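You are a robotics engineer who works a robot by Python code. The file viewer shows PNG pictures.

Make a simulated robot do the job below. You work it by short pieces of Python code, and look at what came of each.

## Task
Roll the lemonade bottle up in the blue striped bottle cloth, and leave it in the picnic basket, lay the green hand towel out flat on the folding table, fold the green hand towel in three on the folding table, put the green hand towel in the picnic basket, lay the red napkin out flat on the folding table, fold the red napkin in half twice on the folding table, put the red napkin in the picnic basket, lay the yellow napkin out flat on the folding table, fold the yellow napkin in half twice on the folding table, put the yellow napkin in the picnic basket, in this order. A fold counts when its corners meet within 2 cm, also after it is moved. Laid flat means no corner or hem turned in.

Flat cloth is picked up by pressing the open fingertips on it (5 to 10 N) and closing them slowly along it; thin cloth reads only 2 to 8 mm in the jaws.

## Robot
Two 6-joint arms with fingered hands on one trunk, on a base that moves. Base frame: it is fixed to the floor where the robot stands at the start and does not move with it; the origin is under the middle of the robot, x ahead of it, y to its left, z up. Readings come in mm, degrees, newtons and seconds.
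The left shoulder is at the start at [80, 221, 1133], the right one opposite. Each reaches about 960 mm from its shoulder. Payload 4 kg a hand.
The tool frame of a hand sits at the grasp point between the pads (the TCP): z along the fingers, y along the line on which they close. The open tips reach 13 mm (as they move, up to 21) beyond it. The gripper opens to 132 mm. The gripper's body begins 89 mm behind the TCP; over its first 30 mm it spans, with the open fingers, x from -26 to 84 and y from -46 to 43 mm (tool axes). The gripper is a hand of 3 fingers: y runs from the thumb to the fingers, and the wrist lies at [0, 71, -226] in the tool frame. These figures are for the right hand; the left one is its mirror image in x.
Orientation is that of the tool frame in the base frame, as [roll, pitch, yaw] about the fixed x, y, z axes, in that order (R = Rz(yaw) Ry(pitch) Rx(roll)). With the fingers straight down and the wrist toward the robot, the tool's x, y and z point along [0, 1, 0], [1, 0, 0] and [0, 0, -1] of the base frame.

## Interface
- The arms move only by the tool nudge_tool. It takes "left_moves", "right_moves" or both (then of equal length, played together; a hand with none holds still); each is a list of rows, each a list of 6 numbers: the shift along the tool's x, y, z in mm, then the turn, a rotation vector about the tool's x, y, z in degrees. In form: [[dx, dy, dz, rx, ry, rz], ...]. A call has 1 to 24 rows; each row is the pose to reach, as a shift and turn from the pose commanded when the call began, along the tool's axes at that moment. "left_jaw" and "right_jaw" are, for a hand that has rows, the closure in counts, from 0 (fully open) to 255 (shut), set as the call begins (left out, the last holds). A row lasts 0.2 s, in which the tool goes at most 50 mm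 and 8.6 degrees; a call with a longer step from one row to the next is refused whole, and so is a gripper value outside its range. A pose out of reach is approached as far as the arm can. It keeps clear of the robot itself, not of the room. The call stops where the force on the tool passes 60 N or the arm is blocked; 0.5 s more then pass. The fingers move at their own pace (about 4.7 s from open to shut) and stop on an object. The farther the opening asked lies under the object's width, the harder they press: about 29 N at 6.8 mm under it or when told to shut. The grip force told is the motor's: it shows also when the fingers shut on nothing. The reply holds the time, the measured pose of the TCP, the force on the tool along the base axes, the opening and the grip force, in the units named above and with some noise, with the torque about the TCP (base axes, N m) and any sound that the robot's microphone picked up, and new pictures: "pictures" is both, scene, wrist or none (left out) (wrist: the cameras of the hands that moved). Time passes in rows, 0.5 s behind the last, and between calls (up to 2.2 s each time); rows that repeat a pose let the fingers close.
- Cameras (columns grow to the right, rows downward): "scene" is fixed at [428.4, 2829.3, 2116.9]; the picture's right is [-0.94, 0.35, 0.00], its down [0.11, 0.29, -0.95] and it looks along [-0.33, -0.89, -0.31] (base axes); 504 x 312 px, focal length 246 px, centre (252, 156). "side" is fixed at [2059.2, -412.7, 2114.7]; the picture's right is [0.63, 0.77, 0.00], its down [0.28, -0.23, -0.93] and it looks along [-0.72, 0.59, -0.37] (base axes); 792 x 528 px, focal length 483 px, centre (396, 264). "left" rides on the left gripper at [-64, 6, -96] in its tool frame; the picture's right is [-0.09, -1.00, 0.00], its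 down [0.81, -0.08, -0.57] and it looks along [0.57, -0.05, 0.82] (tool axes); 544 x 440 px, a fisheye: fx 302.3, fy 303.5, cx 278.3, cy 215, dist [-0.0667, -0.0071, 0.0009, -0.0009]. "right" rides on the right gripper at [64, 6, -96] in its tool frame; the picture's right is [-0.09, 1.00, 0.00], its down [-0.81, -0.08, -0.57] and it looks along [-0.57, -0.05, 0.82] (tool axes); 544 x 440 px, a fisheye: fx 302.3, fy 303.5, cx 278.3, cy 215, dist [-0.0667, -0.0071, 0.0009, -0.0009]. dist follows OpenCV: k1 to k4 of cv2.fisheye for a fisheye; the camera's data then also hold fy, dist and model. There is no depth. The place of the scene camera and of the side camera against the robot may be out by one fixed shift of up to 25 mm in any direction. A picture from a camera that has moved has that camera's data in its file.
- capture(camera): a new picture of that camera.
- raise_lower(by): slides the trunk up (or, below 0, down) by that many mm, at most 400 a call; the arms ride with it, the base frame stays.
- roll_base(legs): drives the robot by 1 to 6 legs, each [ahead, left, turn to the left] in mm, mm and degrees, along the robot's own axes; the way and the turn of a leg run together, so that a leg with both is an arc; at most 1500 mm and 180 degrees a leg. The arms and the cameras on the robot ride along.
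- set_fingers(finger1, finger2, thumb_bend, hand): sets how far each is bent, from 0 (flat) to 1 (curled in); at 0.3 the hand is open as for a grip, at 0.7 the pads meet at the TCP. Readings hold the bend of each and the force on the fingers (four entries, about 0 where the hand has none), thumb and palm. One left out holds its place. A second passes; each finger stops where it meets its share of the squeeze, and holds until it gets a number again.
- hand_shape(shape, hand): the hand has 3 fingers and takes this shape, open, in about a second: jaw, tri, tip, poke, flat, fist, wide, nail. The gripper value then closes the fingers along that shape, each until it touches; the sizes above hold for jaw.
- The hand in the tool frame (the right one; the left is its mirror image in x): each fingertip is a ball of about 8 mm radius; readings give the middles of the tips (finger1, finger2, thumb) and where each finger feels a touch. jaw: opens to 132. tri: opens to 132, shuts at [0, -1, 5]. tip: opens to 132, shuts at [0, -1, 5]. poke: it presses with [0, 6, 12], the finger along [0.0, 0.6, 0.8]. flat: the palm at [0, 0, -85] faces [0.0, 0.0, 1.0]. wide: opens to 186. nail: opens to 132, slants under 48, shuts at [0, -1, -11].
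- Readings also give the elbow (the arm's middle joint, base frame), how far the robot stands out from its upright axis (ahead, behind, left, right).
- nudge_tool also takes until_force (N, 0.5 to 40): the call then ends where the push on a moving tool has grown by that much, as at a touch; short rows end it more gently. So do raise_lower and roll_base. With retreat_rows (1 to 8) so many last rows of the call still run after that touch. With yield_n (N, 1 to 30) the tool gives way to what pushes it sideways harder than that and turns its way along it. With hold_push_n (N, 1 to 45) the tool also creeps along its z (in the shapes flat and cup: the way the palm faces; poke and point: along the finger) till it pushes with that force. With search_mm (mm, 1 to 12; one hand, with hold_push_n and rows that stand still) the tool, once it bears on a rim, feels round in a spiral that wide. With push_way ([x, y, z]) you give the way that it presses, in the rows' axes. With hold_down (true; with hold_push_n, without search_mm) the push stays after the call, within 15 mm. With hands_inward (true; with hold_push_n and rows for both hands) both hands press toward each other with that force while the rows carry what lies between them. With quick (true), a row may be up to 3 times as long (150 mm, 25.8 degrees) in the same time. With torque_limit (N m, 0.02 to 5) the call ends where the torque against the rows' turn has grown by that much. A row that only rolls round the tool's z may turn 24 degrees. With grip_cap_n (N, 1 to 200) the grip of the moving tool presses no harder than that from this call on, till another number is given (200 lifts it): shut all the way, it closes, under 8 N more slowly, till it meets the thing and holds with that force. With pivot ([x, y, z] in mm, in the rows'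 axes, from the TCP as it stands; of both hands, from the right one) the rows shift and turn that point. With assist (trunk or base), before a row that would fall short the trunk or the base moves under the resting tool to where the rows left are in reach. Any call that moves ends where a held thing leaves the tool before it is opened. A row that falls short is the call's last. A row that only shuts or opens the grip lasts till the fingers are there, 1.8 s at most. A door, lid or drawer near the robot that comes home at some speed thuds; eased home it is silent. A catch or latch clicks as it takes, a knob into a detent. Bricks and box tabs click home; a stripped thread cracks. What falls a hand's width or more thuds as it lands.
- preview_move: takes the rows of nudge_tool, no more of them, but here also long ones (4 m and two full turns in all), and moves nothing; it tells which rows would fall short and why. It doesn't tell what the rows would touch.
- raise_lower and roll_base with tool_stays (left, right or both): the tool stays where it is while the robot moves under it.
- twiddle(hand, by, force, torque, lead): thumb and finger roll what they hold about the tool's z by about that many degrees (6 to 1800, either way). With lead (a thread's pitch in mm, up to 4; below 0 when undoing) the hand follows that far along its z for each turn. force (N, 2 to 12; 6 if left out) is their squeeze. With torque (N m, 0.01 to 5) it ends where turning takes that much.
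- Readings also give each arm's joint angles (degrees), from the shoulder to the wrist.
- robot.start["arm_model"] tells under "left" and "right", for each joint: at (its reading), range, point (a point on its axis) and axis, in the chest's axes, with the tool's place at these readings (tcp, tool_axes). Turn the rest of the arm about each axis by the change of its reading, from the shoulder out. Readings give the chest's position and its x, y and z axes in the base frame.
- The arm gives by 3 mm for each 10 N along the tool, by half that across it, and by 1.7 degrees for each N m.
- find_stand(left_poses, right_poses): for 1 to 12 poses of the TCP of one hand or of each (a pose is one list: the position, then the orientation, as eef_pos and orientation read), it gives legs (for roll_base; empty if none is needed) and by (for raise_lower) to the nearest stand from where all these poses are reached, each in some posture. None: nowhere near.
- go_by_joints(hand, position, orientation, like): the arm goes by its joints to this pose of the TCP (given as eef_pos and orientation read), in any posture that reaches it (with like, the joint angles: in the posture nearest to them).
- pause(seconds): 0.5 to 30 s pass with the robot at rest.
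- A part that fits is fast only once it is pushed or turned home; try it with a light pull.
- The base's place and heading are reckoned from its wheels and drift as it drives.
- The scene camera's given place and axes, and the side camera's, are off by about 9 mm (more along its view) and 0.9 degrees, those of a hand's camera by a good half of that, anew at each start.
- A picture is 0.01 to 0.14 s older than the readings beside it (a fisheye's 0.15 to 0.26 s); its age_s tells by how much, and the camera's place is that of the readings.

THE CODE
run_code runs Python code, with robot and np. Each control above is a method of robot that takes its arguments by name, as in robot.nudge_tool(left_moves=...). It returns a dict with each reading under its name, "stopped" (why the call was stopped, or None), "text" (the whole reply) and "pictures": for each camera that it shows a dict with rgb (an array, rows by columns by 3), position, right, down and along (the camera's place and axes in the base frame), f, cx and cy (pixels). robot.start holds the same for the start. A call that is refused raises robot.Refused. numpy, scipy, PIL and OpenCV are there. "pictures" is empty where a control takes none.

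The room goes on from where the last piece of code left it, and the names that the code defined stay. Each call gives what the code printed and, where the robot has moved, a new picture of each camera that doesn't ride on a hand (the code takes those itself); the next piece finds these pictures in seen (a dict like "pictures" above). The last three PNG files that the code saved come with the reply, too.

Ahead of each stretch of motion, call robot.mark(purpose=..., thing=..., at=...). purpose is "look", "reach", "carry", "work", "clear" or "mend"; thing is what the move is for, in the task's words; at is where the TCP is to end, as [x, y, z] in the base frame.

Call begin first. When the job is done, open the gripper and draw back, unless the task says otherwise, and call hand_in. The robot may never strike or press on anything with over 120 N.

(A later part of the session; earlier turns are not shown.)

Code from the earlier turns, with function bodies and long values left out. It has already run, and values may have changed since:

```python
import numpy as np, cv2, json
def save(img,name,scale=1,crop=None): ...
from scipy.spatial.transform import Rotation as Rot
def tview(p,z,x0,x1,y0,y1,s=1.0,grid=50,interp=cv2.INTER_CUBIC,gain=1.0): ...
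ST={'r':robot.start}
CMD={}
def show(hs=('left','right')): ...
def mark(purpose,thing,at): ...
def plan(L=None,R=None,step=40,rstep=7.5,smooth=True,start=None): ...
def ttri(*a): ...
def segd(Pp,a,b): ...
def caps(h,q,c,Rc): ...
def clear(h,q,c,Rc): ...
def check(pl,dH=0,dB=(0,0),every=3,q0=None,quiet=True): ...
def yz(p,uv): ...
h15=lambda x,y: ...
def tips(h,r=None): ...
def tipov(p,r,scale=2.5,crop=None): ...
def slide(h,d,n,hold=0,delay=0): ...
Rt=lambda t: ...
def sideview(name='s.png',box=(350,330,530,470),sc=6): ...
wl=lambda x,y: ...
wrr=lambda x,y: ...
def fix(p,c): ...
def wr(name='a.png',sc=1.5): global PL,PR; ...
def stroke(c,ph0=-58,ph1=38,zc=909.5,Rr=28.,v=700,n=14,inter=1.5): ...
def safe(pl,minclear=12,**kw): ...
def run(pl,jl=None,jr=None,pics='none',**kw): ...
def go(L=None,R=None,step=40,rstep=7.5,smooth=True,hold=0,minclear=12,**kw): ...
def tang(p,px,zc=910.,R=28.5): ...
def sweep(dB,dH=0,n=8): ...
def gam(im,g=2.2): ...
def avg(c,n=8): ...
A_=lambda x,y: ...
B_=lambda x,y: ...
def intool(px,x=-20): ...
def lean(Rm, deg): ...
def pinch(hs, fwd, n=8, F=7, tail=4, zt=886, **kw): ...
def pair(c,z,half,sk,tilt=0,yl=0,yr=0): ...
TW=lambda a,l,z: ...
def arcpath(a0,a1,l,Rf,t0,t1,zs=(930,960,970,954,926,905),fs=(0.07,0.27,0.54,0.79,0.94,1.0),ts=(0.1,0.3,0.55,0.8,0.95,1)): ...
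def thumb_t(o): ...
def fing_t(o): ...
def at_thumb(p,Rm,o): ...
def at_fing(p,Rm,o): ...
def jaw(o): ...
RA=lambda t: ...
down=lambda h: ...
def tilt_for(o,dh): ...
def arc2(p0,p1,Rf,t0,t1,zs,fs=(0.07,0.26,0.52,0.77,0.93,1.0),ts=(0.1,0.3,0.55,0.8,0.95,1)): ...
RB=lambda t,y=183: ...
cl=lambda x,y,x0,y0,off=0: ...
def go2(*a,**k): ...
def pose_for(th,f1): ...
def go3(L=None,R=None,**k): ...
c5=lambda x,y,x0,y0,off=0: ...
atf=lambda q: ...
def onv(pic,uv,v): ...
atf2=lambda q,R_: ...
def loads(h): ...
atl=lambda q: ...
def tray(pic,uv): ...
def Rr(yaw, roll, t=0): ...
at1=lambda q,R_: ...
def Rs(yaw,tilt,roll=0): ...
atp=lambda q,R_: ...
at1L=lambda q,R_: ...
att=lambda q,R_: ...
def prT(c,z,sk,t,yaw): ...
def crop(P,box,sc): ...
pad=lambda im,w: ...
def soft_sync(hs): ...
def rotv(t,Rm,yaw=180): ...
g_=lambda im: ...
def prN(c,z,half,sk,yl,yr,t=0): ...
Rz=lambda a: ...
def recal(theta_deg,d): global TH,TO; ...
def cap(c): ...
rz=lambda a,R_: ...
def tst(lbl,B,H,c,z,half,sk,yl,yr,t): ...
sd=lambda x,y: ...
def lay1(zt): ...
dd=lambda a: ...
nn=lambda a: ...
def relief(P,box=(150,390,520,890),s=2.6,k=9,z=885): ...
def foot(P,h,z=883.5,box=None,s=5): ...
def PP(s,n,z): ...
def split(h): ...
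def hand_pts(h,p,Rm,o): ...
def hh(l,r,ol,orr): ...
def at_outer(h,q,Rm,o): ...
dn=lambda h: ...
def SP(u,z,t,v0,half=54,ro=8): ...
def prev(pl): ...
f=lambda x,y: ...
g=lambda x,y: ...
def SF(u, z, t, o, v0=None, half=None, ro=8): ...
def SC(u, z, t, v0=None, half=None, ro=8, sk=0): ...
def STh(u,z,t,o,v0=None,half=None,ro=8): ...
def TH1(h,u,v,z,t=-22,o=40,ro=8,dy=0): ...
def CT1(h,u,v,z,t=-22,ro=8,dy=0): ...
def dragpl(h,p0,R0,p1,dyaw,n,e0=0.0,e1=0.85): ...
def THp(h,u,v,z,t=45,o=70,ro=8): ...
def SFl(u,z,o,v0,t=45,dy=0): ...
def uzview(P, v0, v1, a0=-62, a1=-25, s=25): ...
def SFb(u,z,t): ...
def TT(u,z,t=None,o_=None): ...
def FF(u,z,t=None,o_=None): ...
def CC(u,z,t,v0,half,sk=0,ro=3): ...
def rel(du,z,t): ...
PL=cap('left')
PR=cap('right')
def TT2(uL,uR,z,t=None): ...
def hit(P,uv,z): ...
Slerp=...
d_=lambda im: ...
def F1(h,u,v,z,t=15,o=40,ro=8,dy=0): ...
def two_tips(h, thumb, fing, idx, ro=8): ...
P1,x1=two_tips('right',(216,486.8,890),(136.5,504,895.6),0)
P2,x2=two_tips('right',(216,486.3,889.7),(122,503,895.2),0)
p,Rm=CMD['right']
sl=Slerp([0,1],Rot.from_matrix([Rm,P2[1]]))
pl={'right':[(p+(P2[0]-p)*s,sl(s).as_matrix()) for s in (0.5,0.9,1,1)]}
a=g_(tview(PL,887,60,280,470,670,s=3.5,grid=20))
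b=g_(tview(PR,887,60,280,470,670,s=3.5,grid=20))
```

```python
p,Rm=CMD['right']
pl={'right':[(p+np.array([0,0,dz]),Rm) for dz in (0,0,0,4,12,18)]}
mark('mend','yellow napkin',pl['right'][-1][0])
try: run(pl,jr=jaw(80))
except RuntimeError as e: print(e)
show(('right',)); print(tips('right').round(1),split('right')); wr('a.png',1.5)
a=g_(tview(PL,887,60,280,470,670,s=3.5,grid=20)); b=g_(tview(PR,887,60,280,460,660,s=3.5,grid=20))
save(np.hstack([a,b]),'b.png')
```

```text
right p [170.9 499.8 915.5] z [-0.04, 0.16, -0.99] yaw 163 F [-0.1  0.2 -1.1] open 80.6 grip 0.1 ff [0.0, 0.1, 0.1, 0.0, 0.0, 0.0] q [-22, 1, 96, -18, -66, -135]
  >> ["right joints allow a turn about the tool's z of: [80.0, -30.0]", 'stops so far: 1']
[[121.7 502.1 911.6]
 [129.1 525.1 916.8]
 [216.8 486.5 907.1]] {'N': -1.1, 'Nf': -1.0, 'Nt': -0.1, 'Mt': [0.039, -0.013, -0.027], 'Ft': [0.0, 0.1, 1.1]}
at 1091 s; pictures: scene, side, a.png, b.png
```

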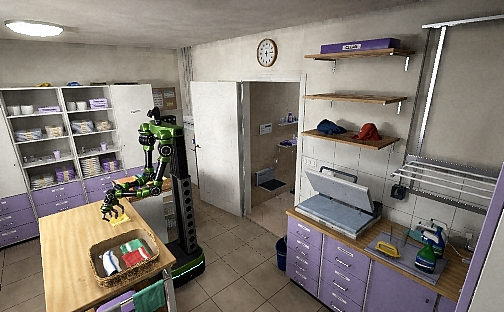

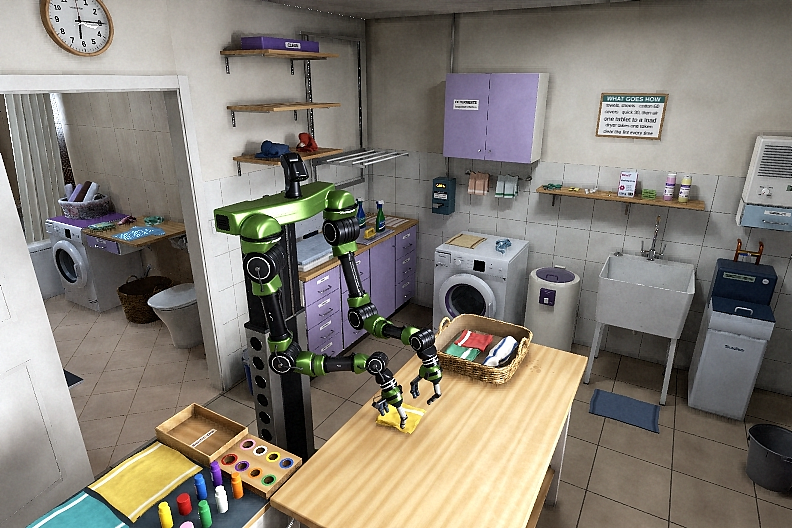

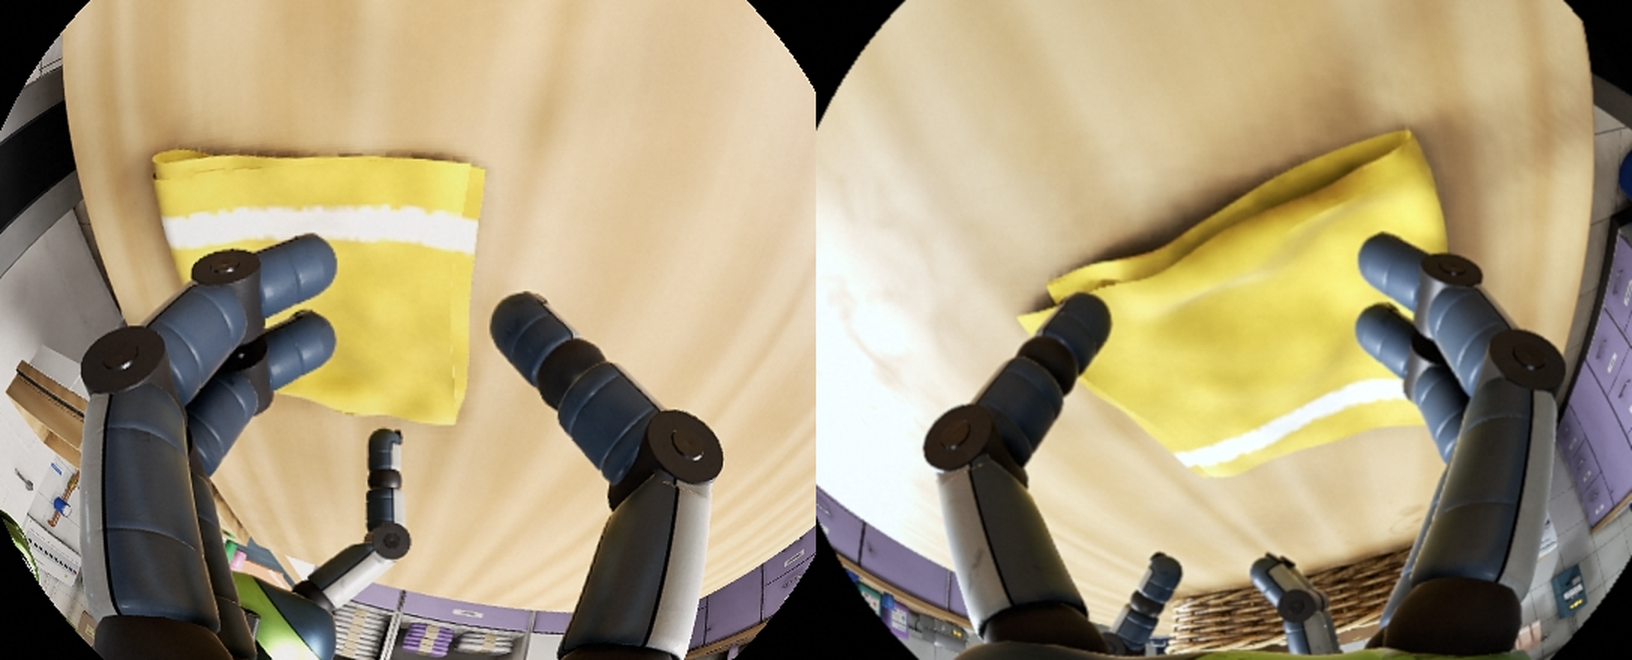

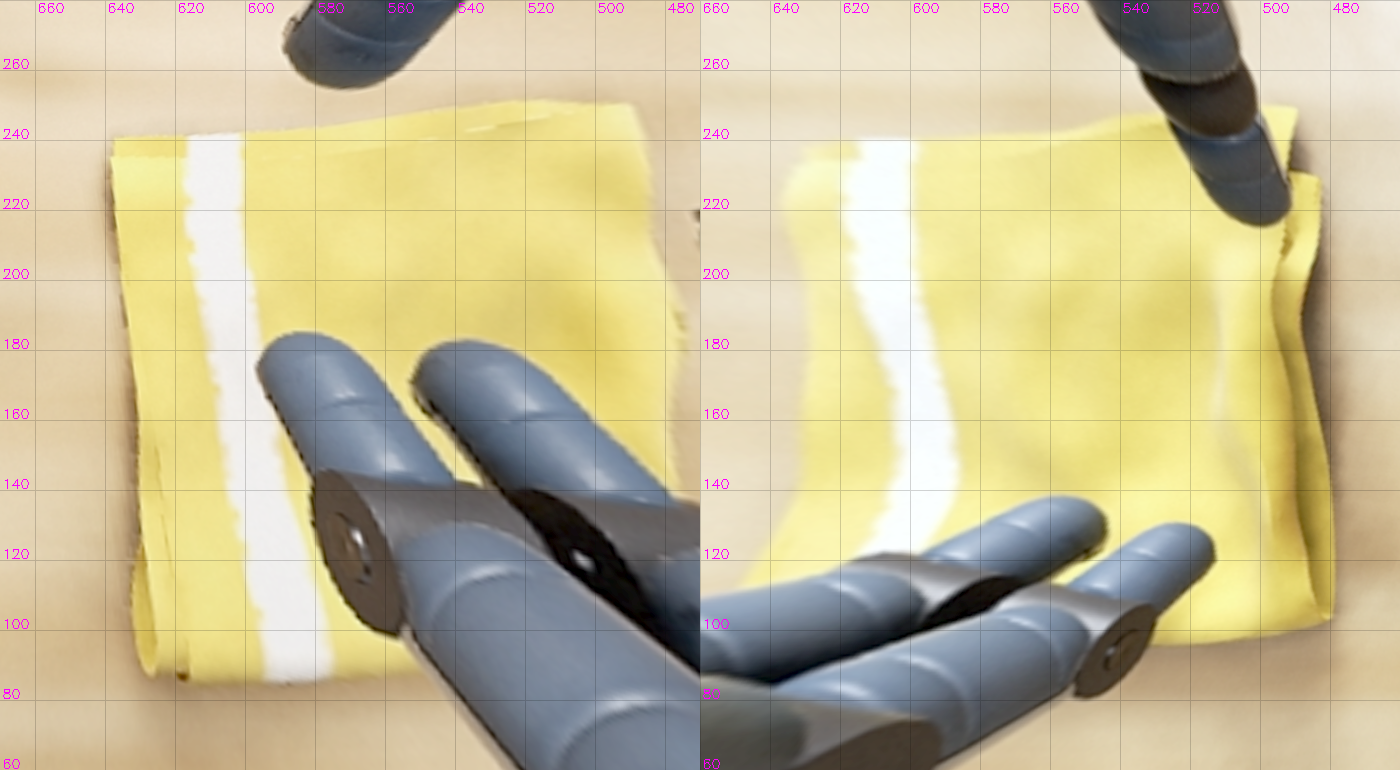

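```python
save(g_(tview(PR,886,90,260,460,530,s=6,grid=10)),'c.png')
P0,x0=two_tips('right',(220,482,899),(134,499,905),1,ro=-8); print(x0.round(1))
p,Rm=P0; oo=x0[5]; print('outer',(p+Rm@[11.7,oo/2+8,5]).round(1))
pl=plan(None,[(P0[0]+[0,0,7],P0[1]),P0],[6,5],6)
safe(pl,-14)
```

```text
[176.7 485.3 907.3  -3.7  -5.7  70.1]
outer [132.8 475.9 908.2]
right rows 6 worst 0.0@3 maxjump 4 end [-26, 5, 89, -23, -68, -150] clear 91 hand/table
  arm-arm 34 fore/fore
at 1091 s; pictures: c.png
```

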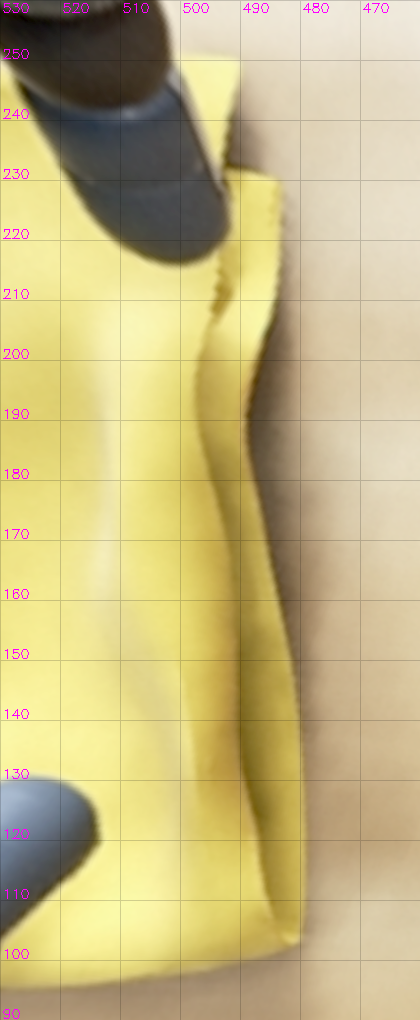

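```python
P0,x0=two_tips('right',(220,482,899),(134,499,905),1,ro=-8)
P1,x1=two_tips('right',(220,482,889.7),(134,499,895.7),1,ro=-8)
pl=plan(None,[(P0[0]+[0,0,7],P0[1]),P0],[6,5],6)
pl['right']+=[(P1[0]+[0,0,4.5],P1[1]),(P1[0]+[0,0,1.5],P1[1]),P1,P1]
safe(pl,-14)
mark('mend','yellow napkin',P1[0])
run(pl,jr=jaw(x0[5])); show(('right',)); print(tips('right').round(1),split('right')); wr('a.png',1.5)
save(foot(PR,'right',886,(90,260,455,555),s=5),'b.png')
```

```text
right rows 10 worst 0.0@6 maxjump 4 end [-26, 5, 88, -24, -67, -150] clear 81 hand/table
  arm-arm 34 fore/fore
right p [177.6 485.8 899.4] z [-0.1, -0.14, -0.99] yaw 176 F [-1.2 -0.1  4.7] open 69.5 grip 0.1 ff [0.0, 0.0, 0.0, 0.0, 0.4, 0.0] q [-26, 5, 88, -24, -67, -150]
  >> ["right joints allow a turn about the tool's z of: [70.0, -10.0]", 'stops so far: 1']
[[132.9 475.7 900.1]
 [134.7 499.7 896.7]
 [219.7 482.7 891.1]] {'N': 4.5, 'Nf': -1.5, 'Nt': 6.0, 'Mt': [0.3, 0.04, -0.004], 'Ft': [0.8, 1.7, -4.5]}
at 1093 s; pictures: scene, side, a.png, b.png
```

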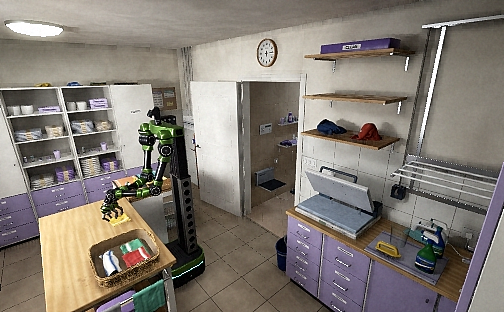

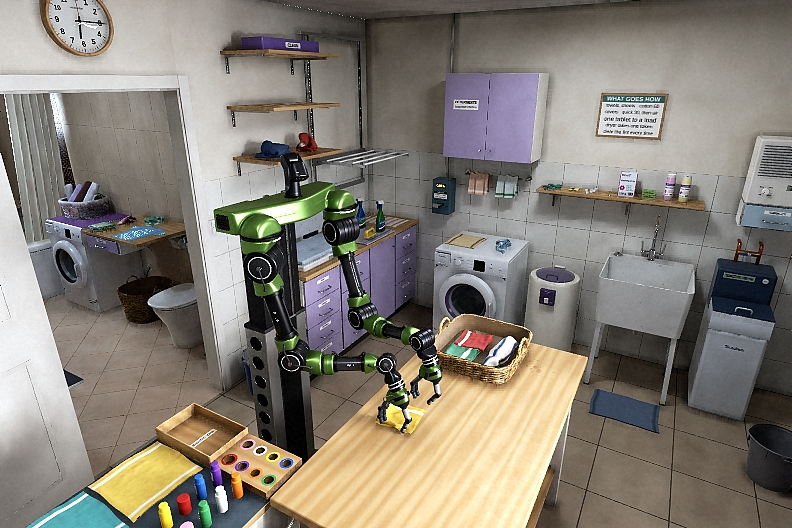

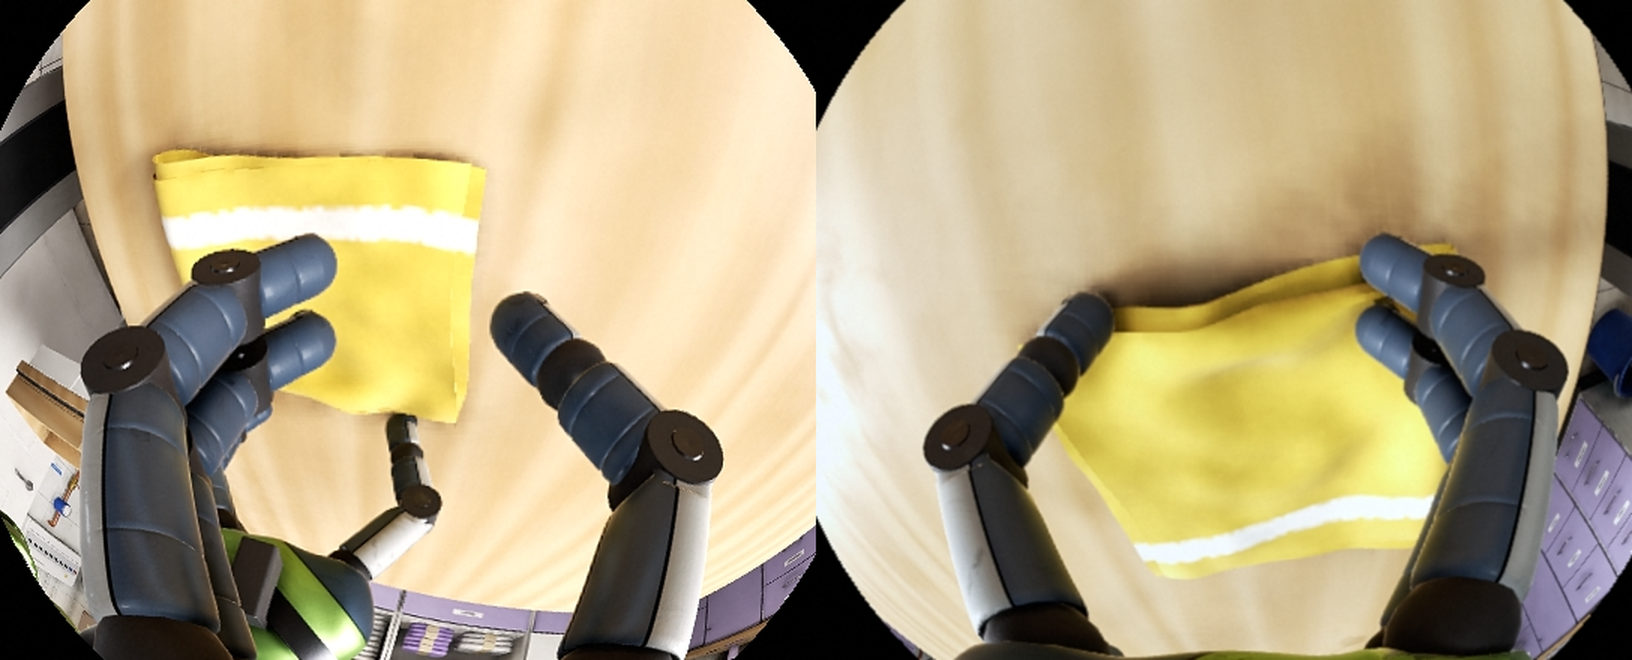

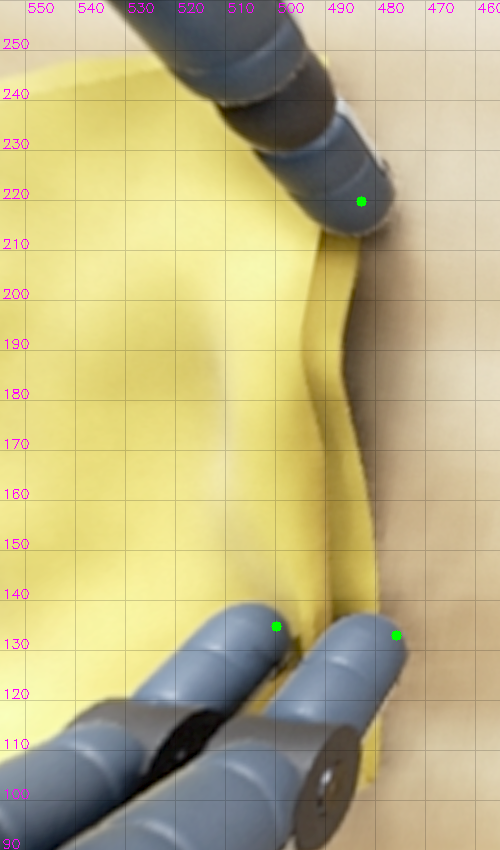

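```python
P2,x2=two_tips('right',(220,482.3,890.4),(115.6,499,895.2),1,ro=-8); print(x2.round(1))
p,Rm=CMD['right']; d=P2[0]-p
pl={'right':[(p+d*[s,s,1]+[0,0,dz],P2[1]) for s,dz in ((0.38,0),(0.75,0),(1,0.2),(1,4),(1,12),(1,18))]}
safe(pl,-14)
mark('mend','yellow napkin',pl['right'][-1][0])
try: run(pl,jr=jaw(x2[5]))
except RuntimeError as e: print(e)
show(('right',)); print(tips('right').round(1),split('right')); wr('a.png',1.5)
a=g_(tview(PL,887,60,280,470,670,s=3.5,grid=20)); b=g_(tview(PR,887,60,280,460,660,s=3.5,grid=20))
save(np.hstack([a,b]),'b.png')
```

```text
[167.4 485.5 898.1  -2.9  -4.   88.2]
right rows 6 worst 0.0@1 maxjump 2 end [-27, 3, 93, -24, -69, -150] clear 82 hand/table
  arm-arm 39 fore/fore
right p [168.1 485.7 916.2] z [-0.08, -0.13, -0.99] yaw 177 F [-0.4  0.2  0.2] open 88.9 grip 0.1 ff [0.0, 0.0, 0.1, 0.0, 0.0, 0.0] q [-27, 3, 94, -24, -69, -150]
  >> ["right joints allow a turn about the tool's z of: [80.0, -10.0]", 'stops so far: 1']
[[116.4 475.9 915.7]
 [117.1 499.3 913.5]
 [220.7 482.4 908.6]] {'N': 0.2, 'Nf': -0.5, 'Nt': 0.7, 'Mt': [0.057, 0.034, -0.03], 'Ft': [-0.1, 0.4, -0.2]}
at 1095 s; pictures: scene, side, a.png, b.png
```

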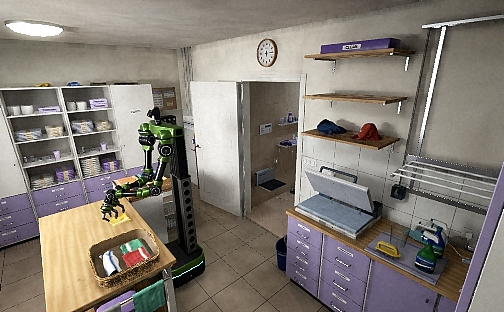

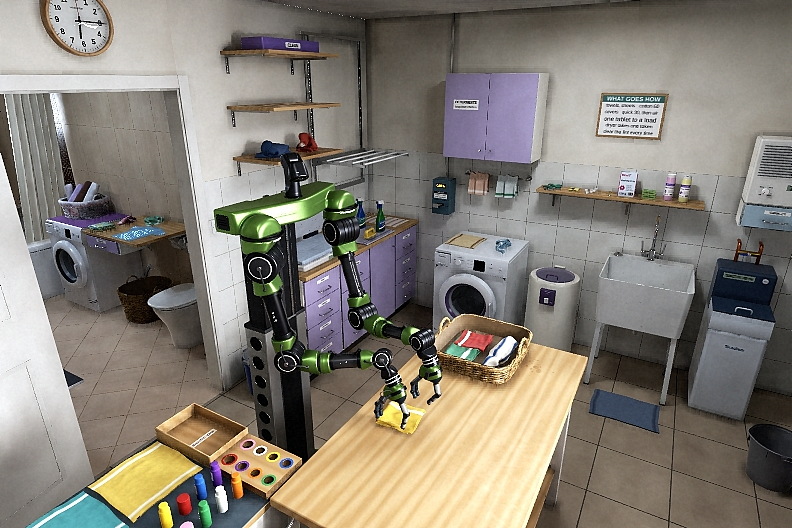

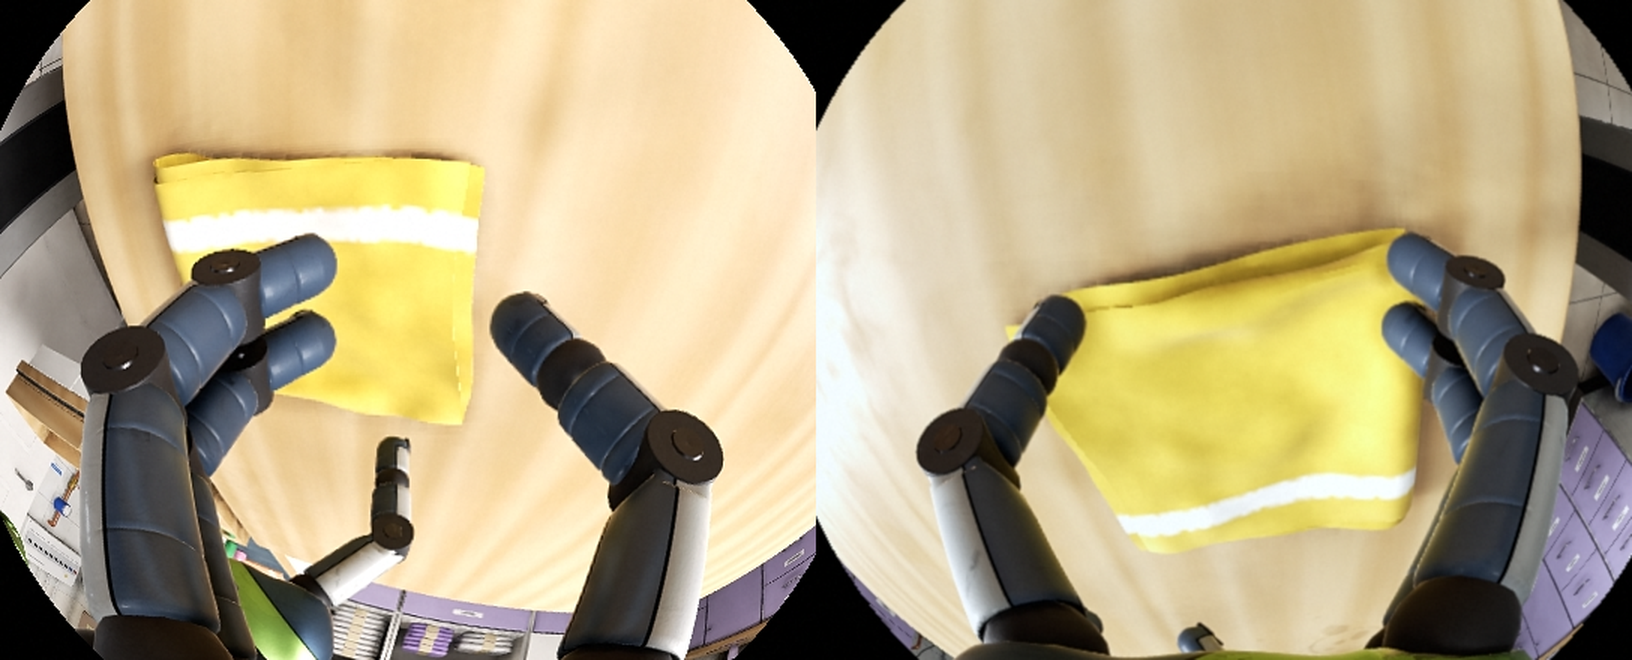

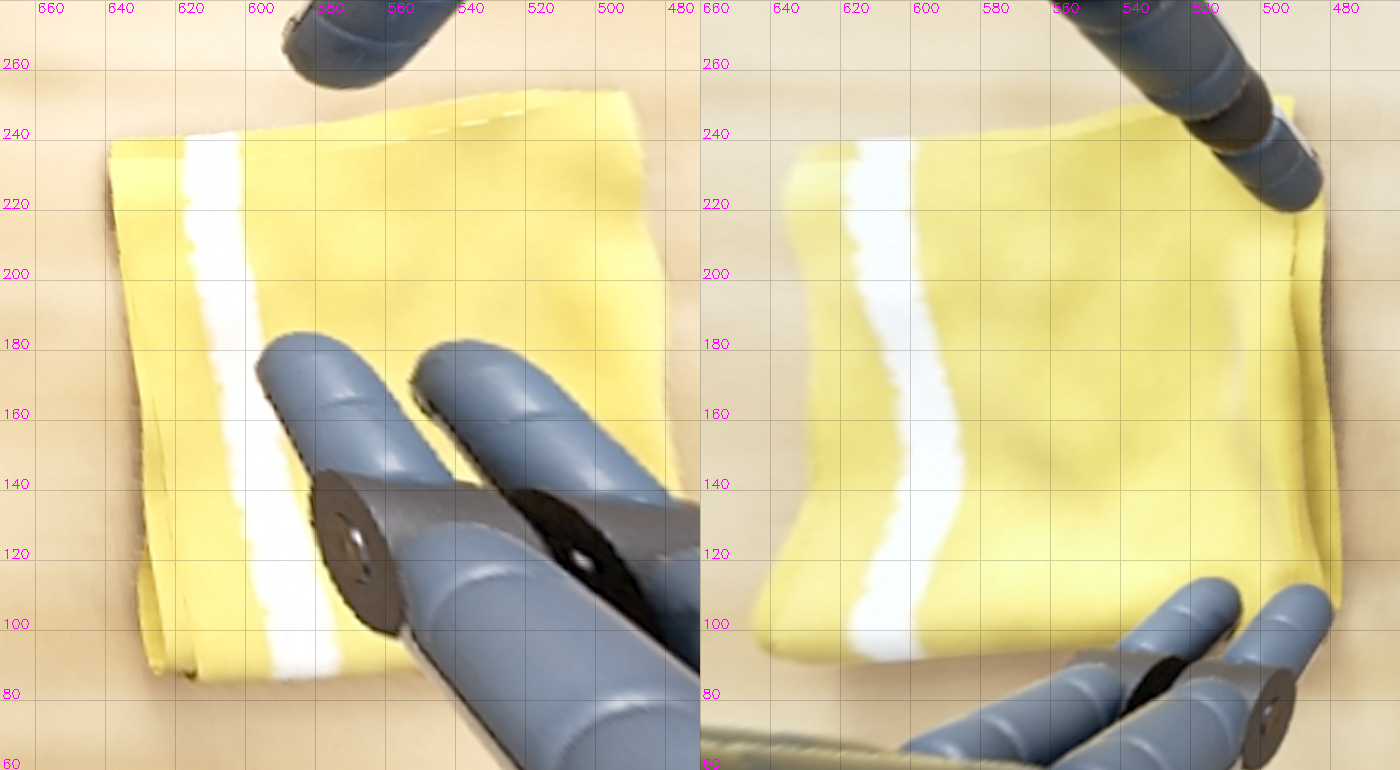

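```python
P0,x0=two_tips('right',(250,501,900),(133,499,903.5),0,ro=8); print(x0.round(1))
pl=plan(None,[(P0[0]+[0,0,10],P0[1]),P0],[8,5],6)
safe(pl,-14)
mark('mend','yellow napkin',P0[0])
run(pl,jr=jaw(x0[5])); show(('right',)); print(tips('right').round(1),split('right')); wr('a.png',1.5)
save(foot(PR,'right',885,(90,270,455,555),s=5),'b.png')
```

```text
[191.7 505.2 907.   -4.6  -3.   99.5]
right rows 6 worst 0.0@4 maxjump 4 end [-20, 3, 92, -11, -59, -149] clear 91 hand/table
  arm-arm 43 fore/fore
right p [191.9 505.5 907. ] z [-0.04, 0.15, -0.99] yaw 175 F [-0.2 -0.5  0.1] open 100.6 grip 0.0 ff [0.0, 0.2, 0.0, 0.0, 0.0, 0.0] q [-20, 3, 92, -11, -59, -149]
  >> ["right joints allow a turn about the tool's z of: [100.0, -10.0]", 'stops so far: 1']
[[133.6 499.  903. ]
 [136.1 523.4 906.2]
 [250.9 501.1 899.9]] {'N': 0.2, 'Nf': -0.3, 'Nt': 0.4, 'Mt': [0.037, -0.098, -0.061], 'Ft': [0.5, 0.2, -0.2]}
at 1097 s; pictures: scene, side, a.png, b.png
```

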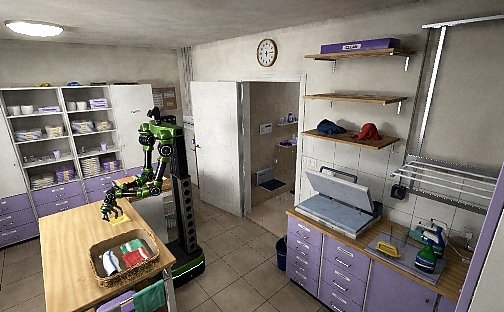

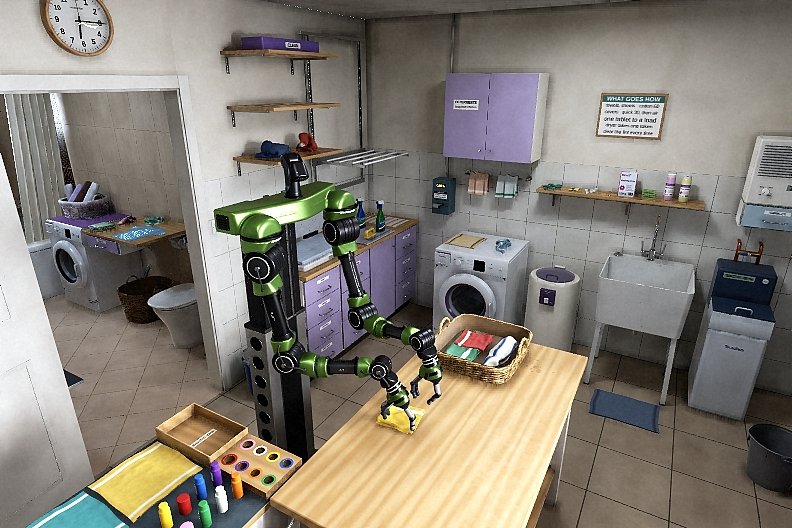

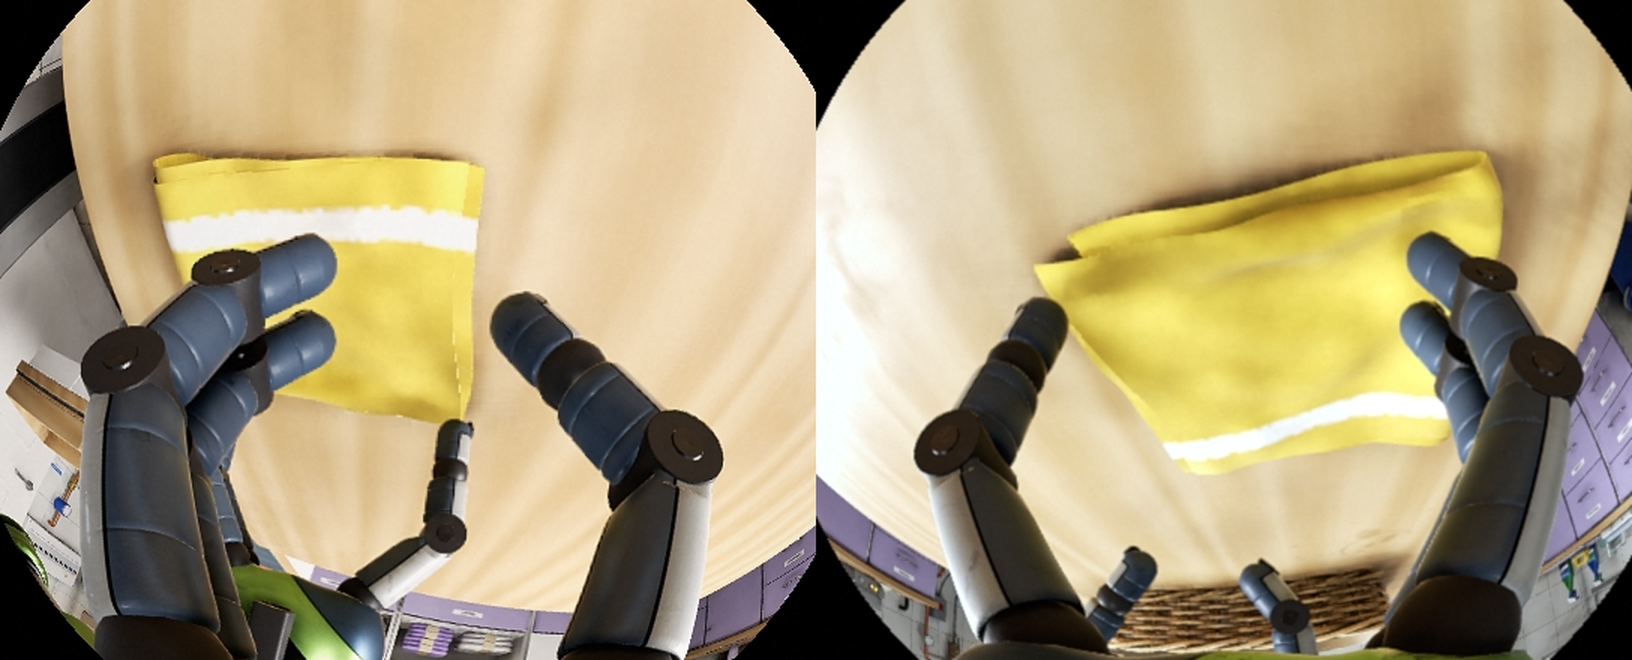

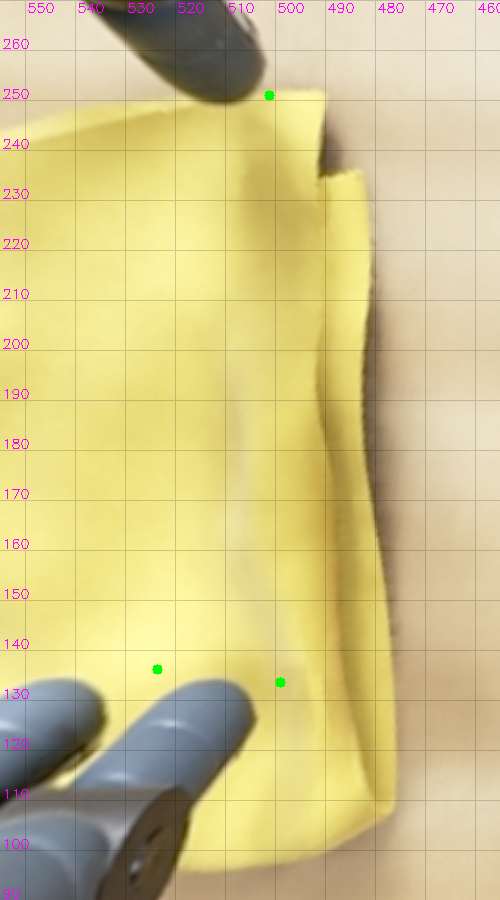

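```python
P1,x1=two_tips('right',(248.3,499.5,889.8),(131.3,498,893.8),0,ro=8); print(x1.round(1))
pl={'right':[(P1[0]+[0,0,5],P1[1]),(P1[0]+[0,0,1.5],P1[1]),P1,P1]}
mark('mend','yellow napkin',P1[0])
run(pl); show(('right',)); print(tips('right').round(1),split('right')); wr('a.png',1.5)
save(foot(PR,'right',885,(90,270,455,555),s=5),'b.png')
```

```text
[190.  503.9 897.1  -4.9  -3.3  99.5]
right p [190.7 504.2 898.1] z [-0.04, 0.15, -0.99] yaw 175 F [-0.1 -0.4  1.3] open 100.6 grip 0.0 ff [0.1, 0.1, 0.1, 0.0, 0.0, 0.0] q [-20, 2, 91, -11, -57, -149]
  >> ["right joints allow a turn about the tool's z of: [110.0, -10.0]", 'stops so far: 1']
[[132.4 497.7 894. ]
 [134.9 522.1 897.2]
 [249.6 499.7 891.1]] {'N': 1.3, 'Nf': 0.2, 'Nt': 1.2, 'Mt': [0.058, -0.029, -0.04], 'Ft': [0.2, 0.1, -1.3]}
at 1098 s; pictures: scene, side, a.png, b.png
```

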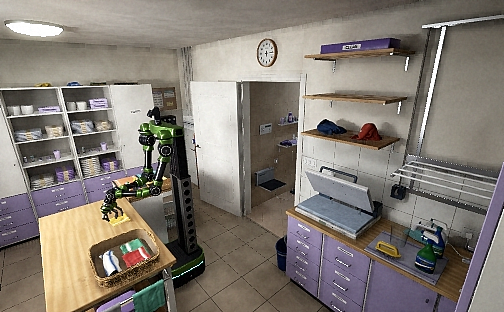

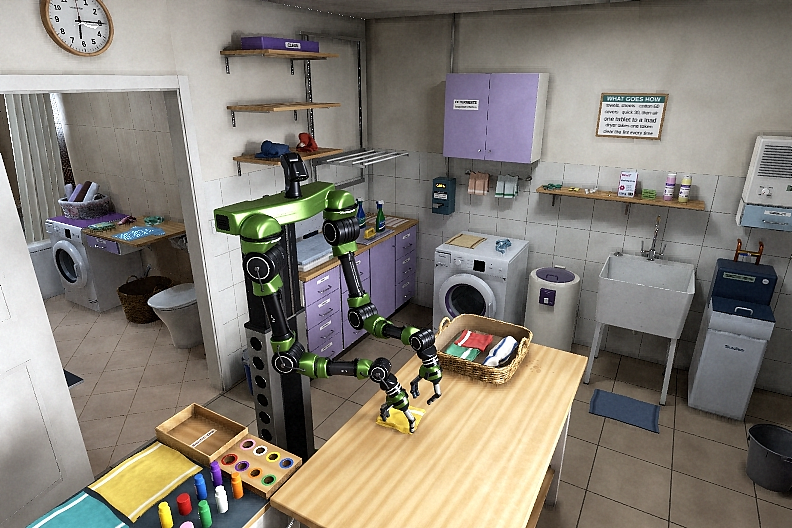

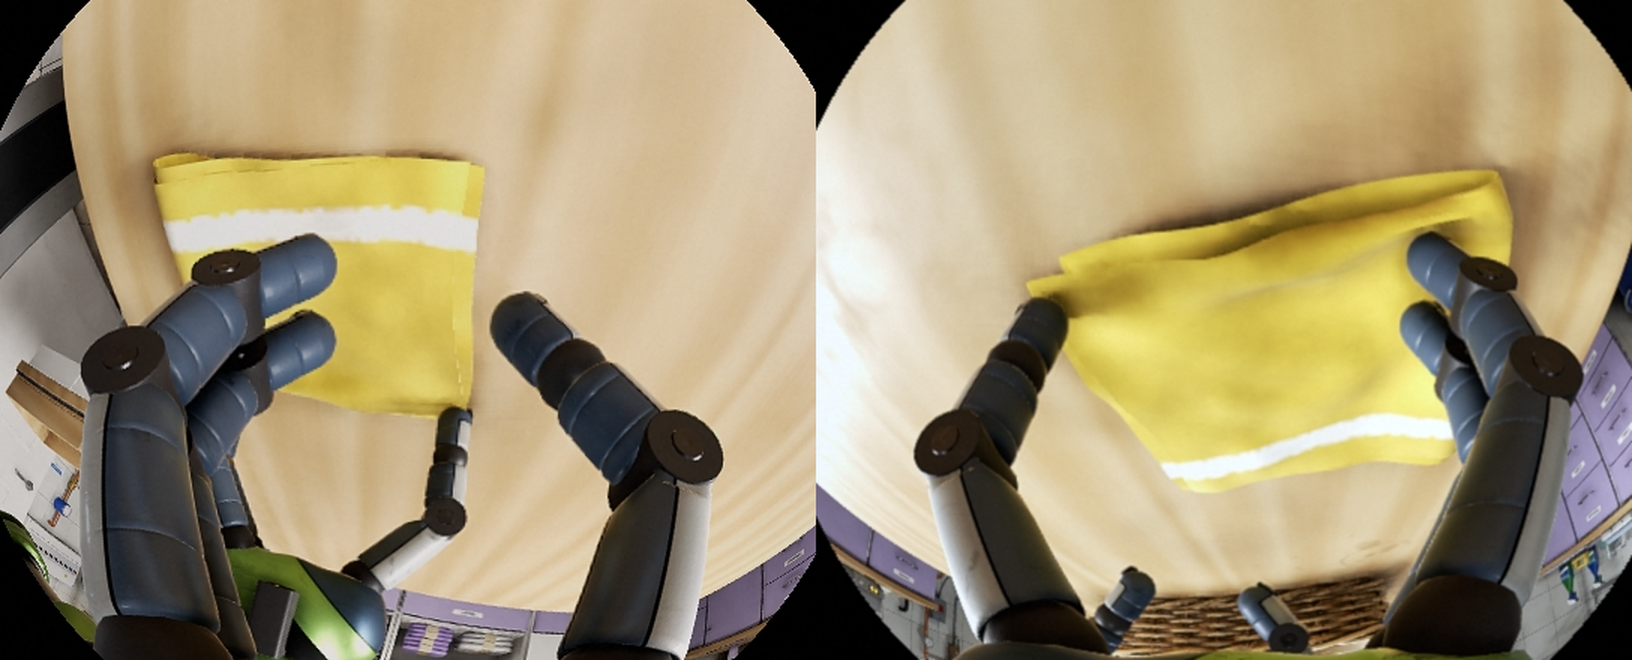

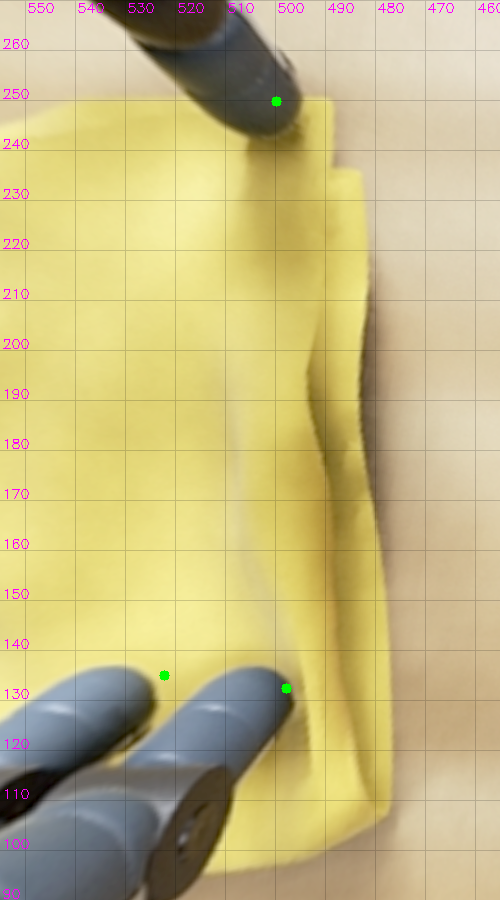

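```python
P2,x2=two_tips('right',(237.5,496.5,889.6),(131.3,498,892.8),0,ro=8); print(x2.round(1))
P3,x3=two_tips('right',(236.8,496.5,903),(131.3,498,894.3),0,ro=8); print(x3.round(1))
p,Rm=CMD['right']; d=P2[0]-p
sl=Slerp([0,1],Rot.from_matrix([P2[1],P3[1]]))
pl={'right':[(p+d*[0.5,0.5,1],P2[1]),P2,P2,((P2[0]+P3[0])/2,sl(0.5).as_matrix()),P3]}
mark('mend','yellow napkin',P3[0])
try: run(pl,jr=jaw(100.6-11))
except RuntimeError as e: print(e)
show(('right',)); print(tips('right').round(1),split('right')); wr('a.png',1.5)
save(foot(PR,'right',885,(90,270,455,555),s=5),'b.png')
```

```text
[184.8 502.4 896.5  -7.   -3.2  88.6]
[183.9 502.5 903.9  -7.    3.3  88.2]
right p [184.4 502.5 904. ] z [0.07, 0.13, -0.99] yaw 173 F [-0.2 -0.1 -0.8] open 52.6 grip 1.3 ff [0.1, 0.1, 0.0, 0.0, 0.1, 0.1] q [-23, -2, 95, -18, -53, -142]
  >> ["right joints allow a turn about the tool's z of: [110.0, -20.0]", 'stops so far: 1']
[[151.  495.8 896.2]
 [151.5 518.9 898.8]
 [218.9 498.7 902.5]] {'N': -0.8, 'Nf': -1.4, 'Nt': 0.7, 'Mt': [0.068, -0.063, -0.026], 'Ft': [0.3, 0.2, 0.8]}
at 1099 s; pictures: scene, side, a.png, b.png
```

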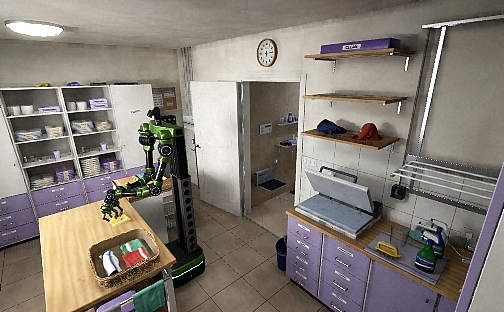

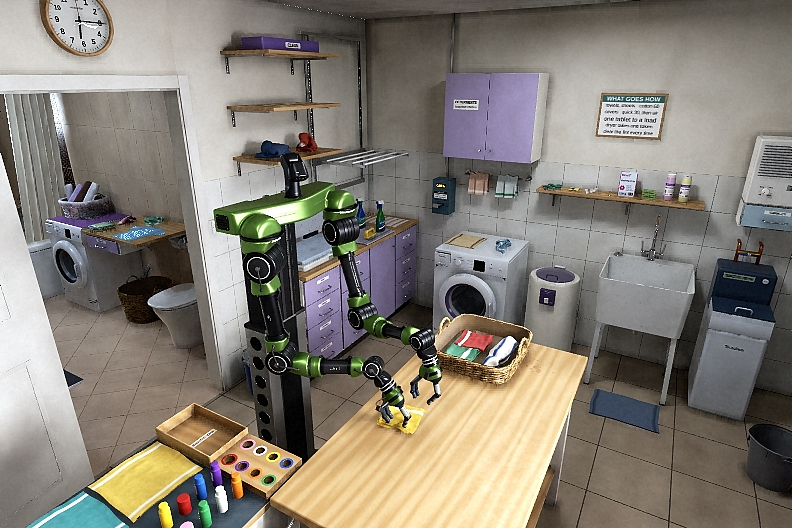

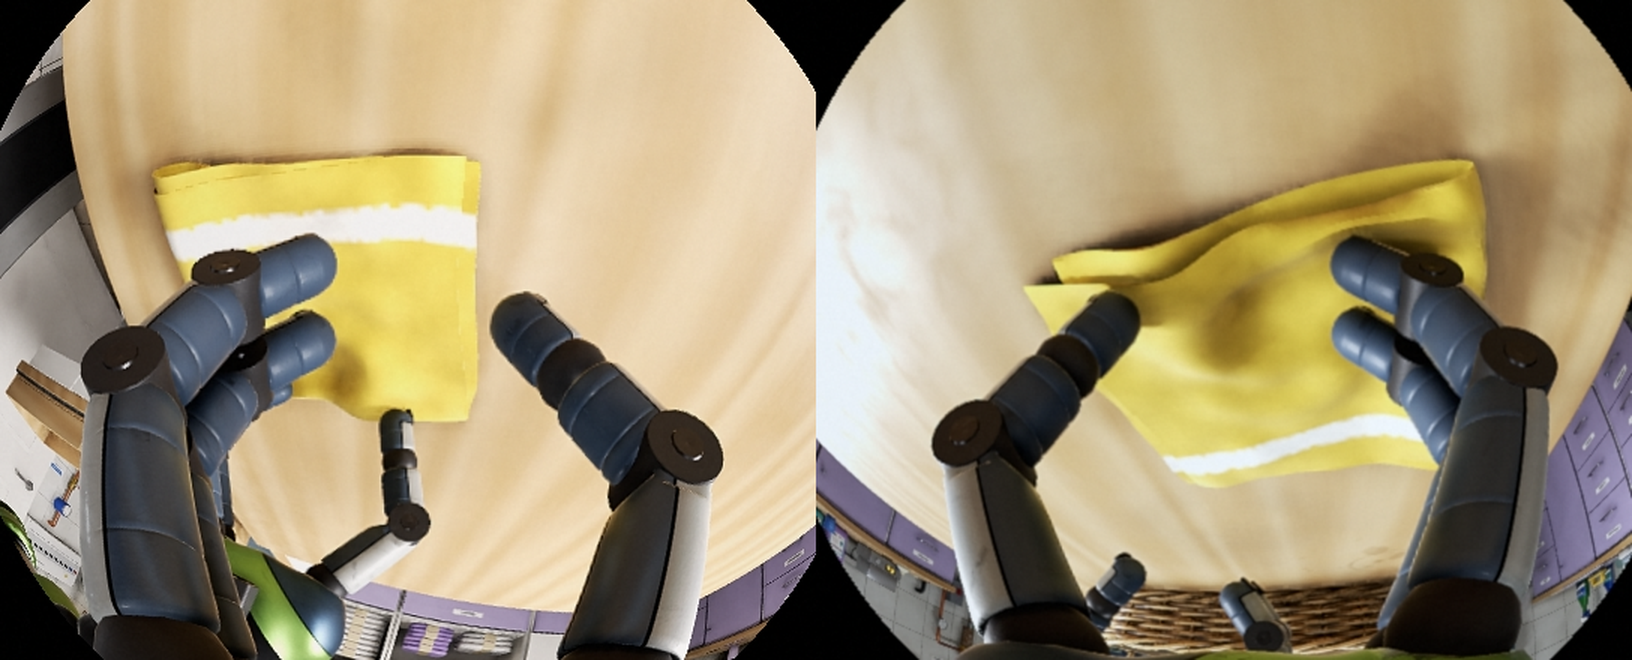

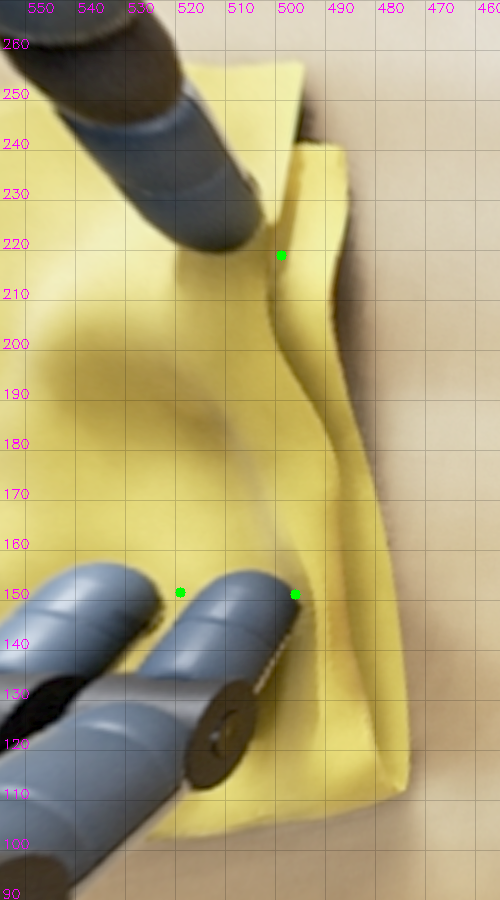

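```python
wr('a.png',1.5)
print(ttri((PL,f(467,421)),(PR,g(1024,285))))
for z in (885,888): print(hit(PR,g(1053,258),z))
a=g_(tview(PL,887,60,280,460,660,s=3.5,grid=20)); b=g_(tview(PR,887,60,280,460,660,s=3.5,grid=20))
save(np.hstack([a,b]),'b.png')
```

```text
(array([256.2, 493.5, 885.6]), array([0.2, 0.2]))
[239.8 486.  885. ]
[237.7 484.3 888. ]
at 1099 s; pictures: a.png, b.png
```

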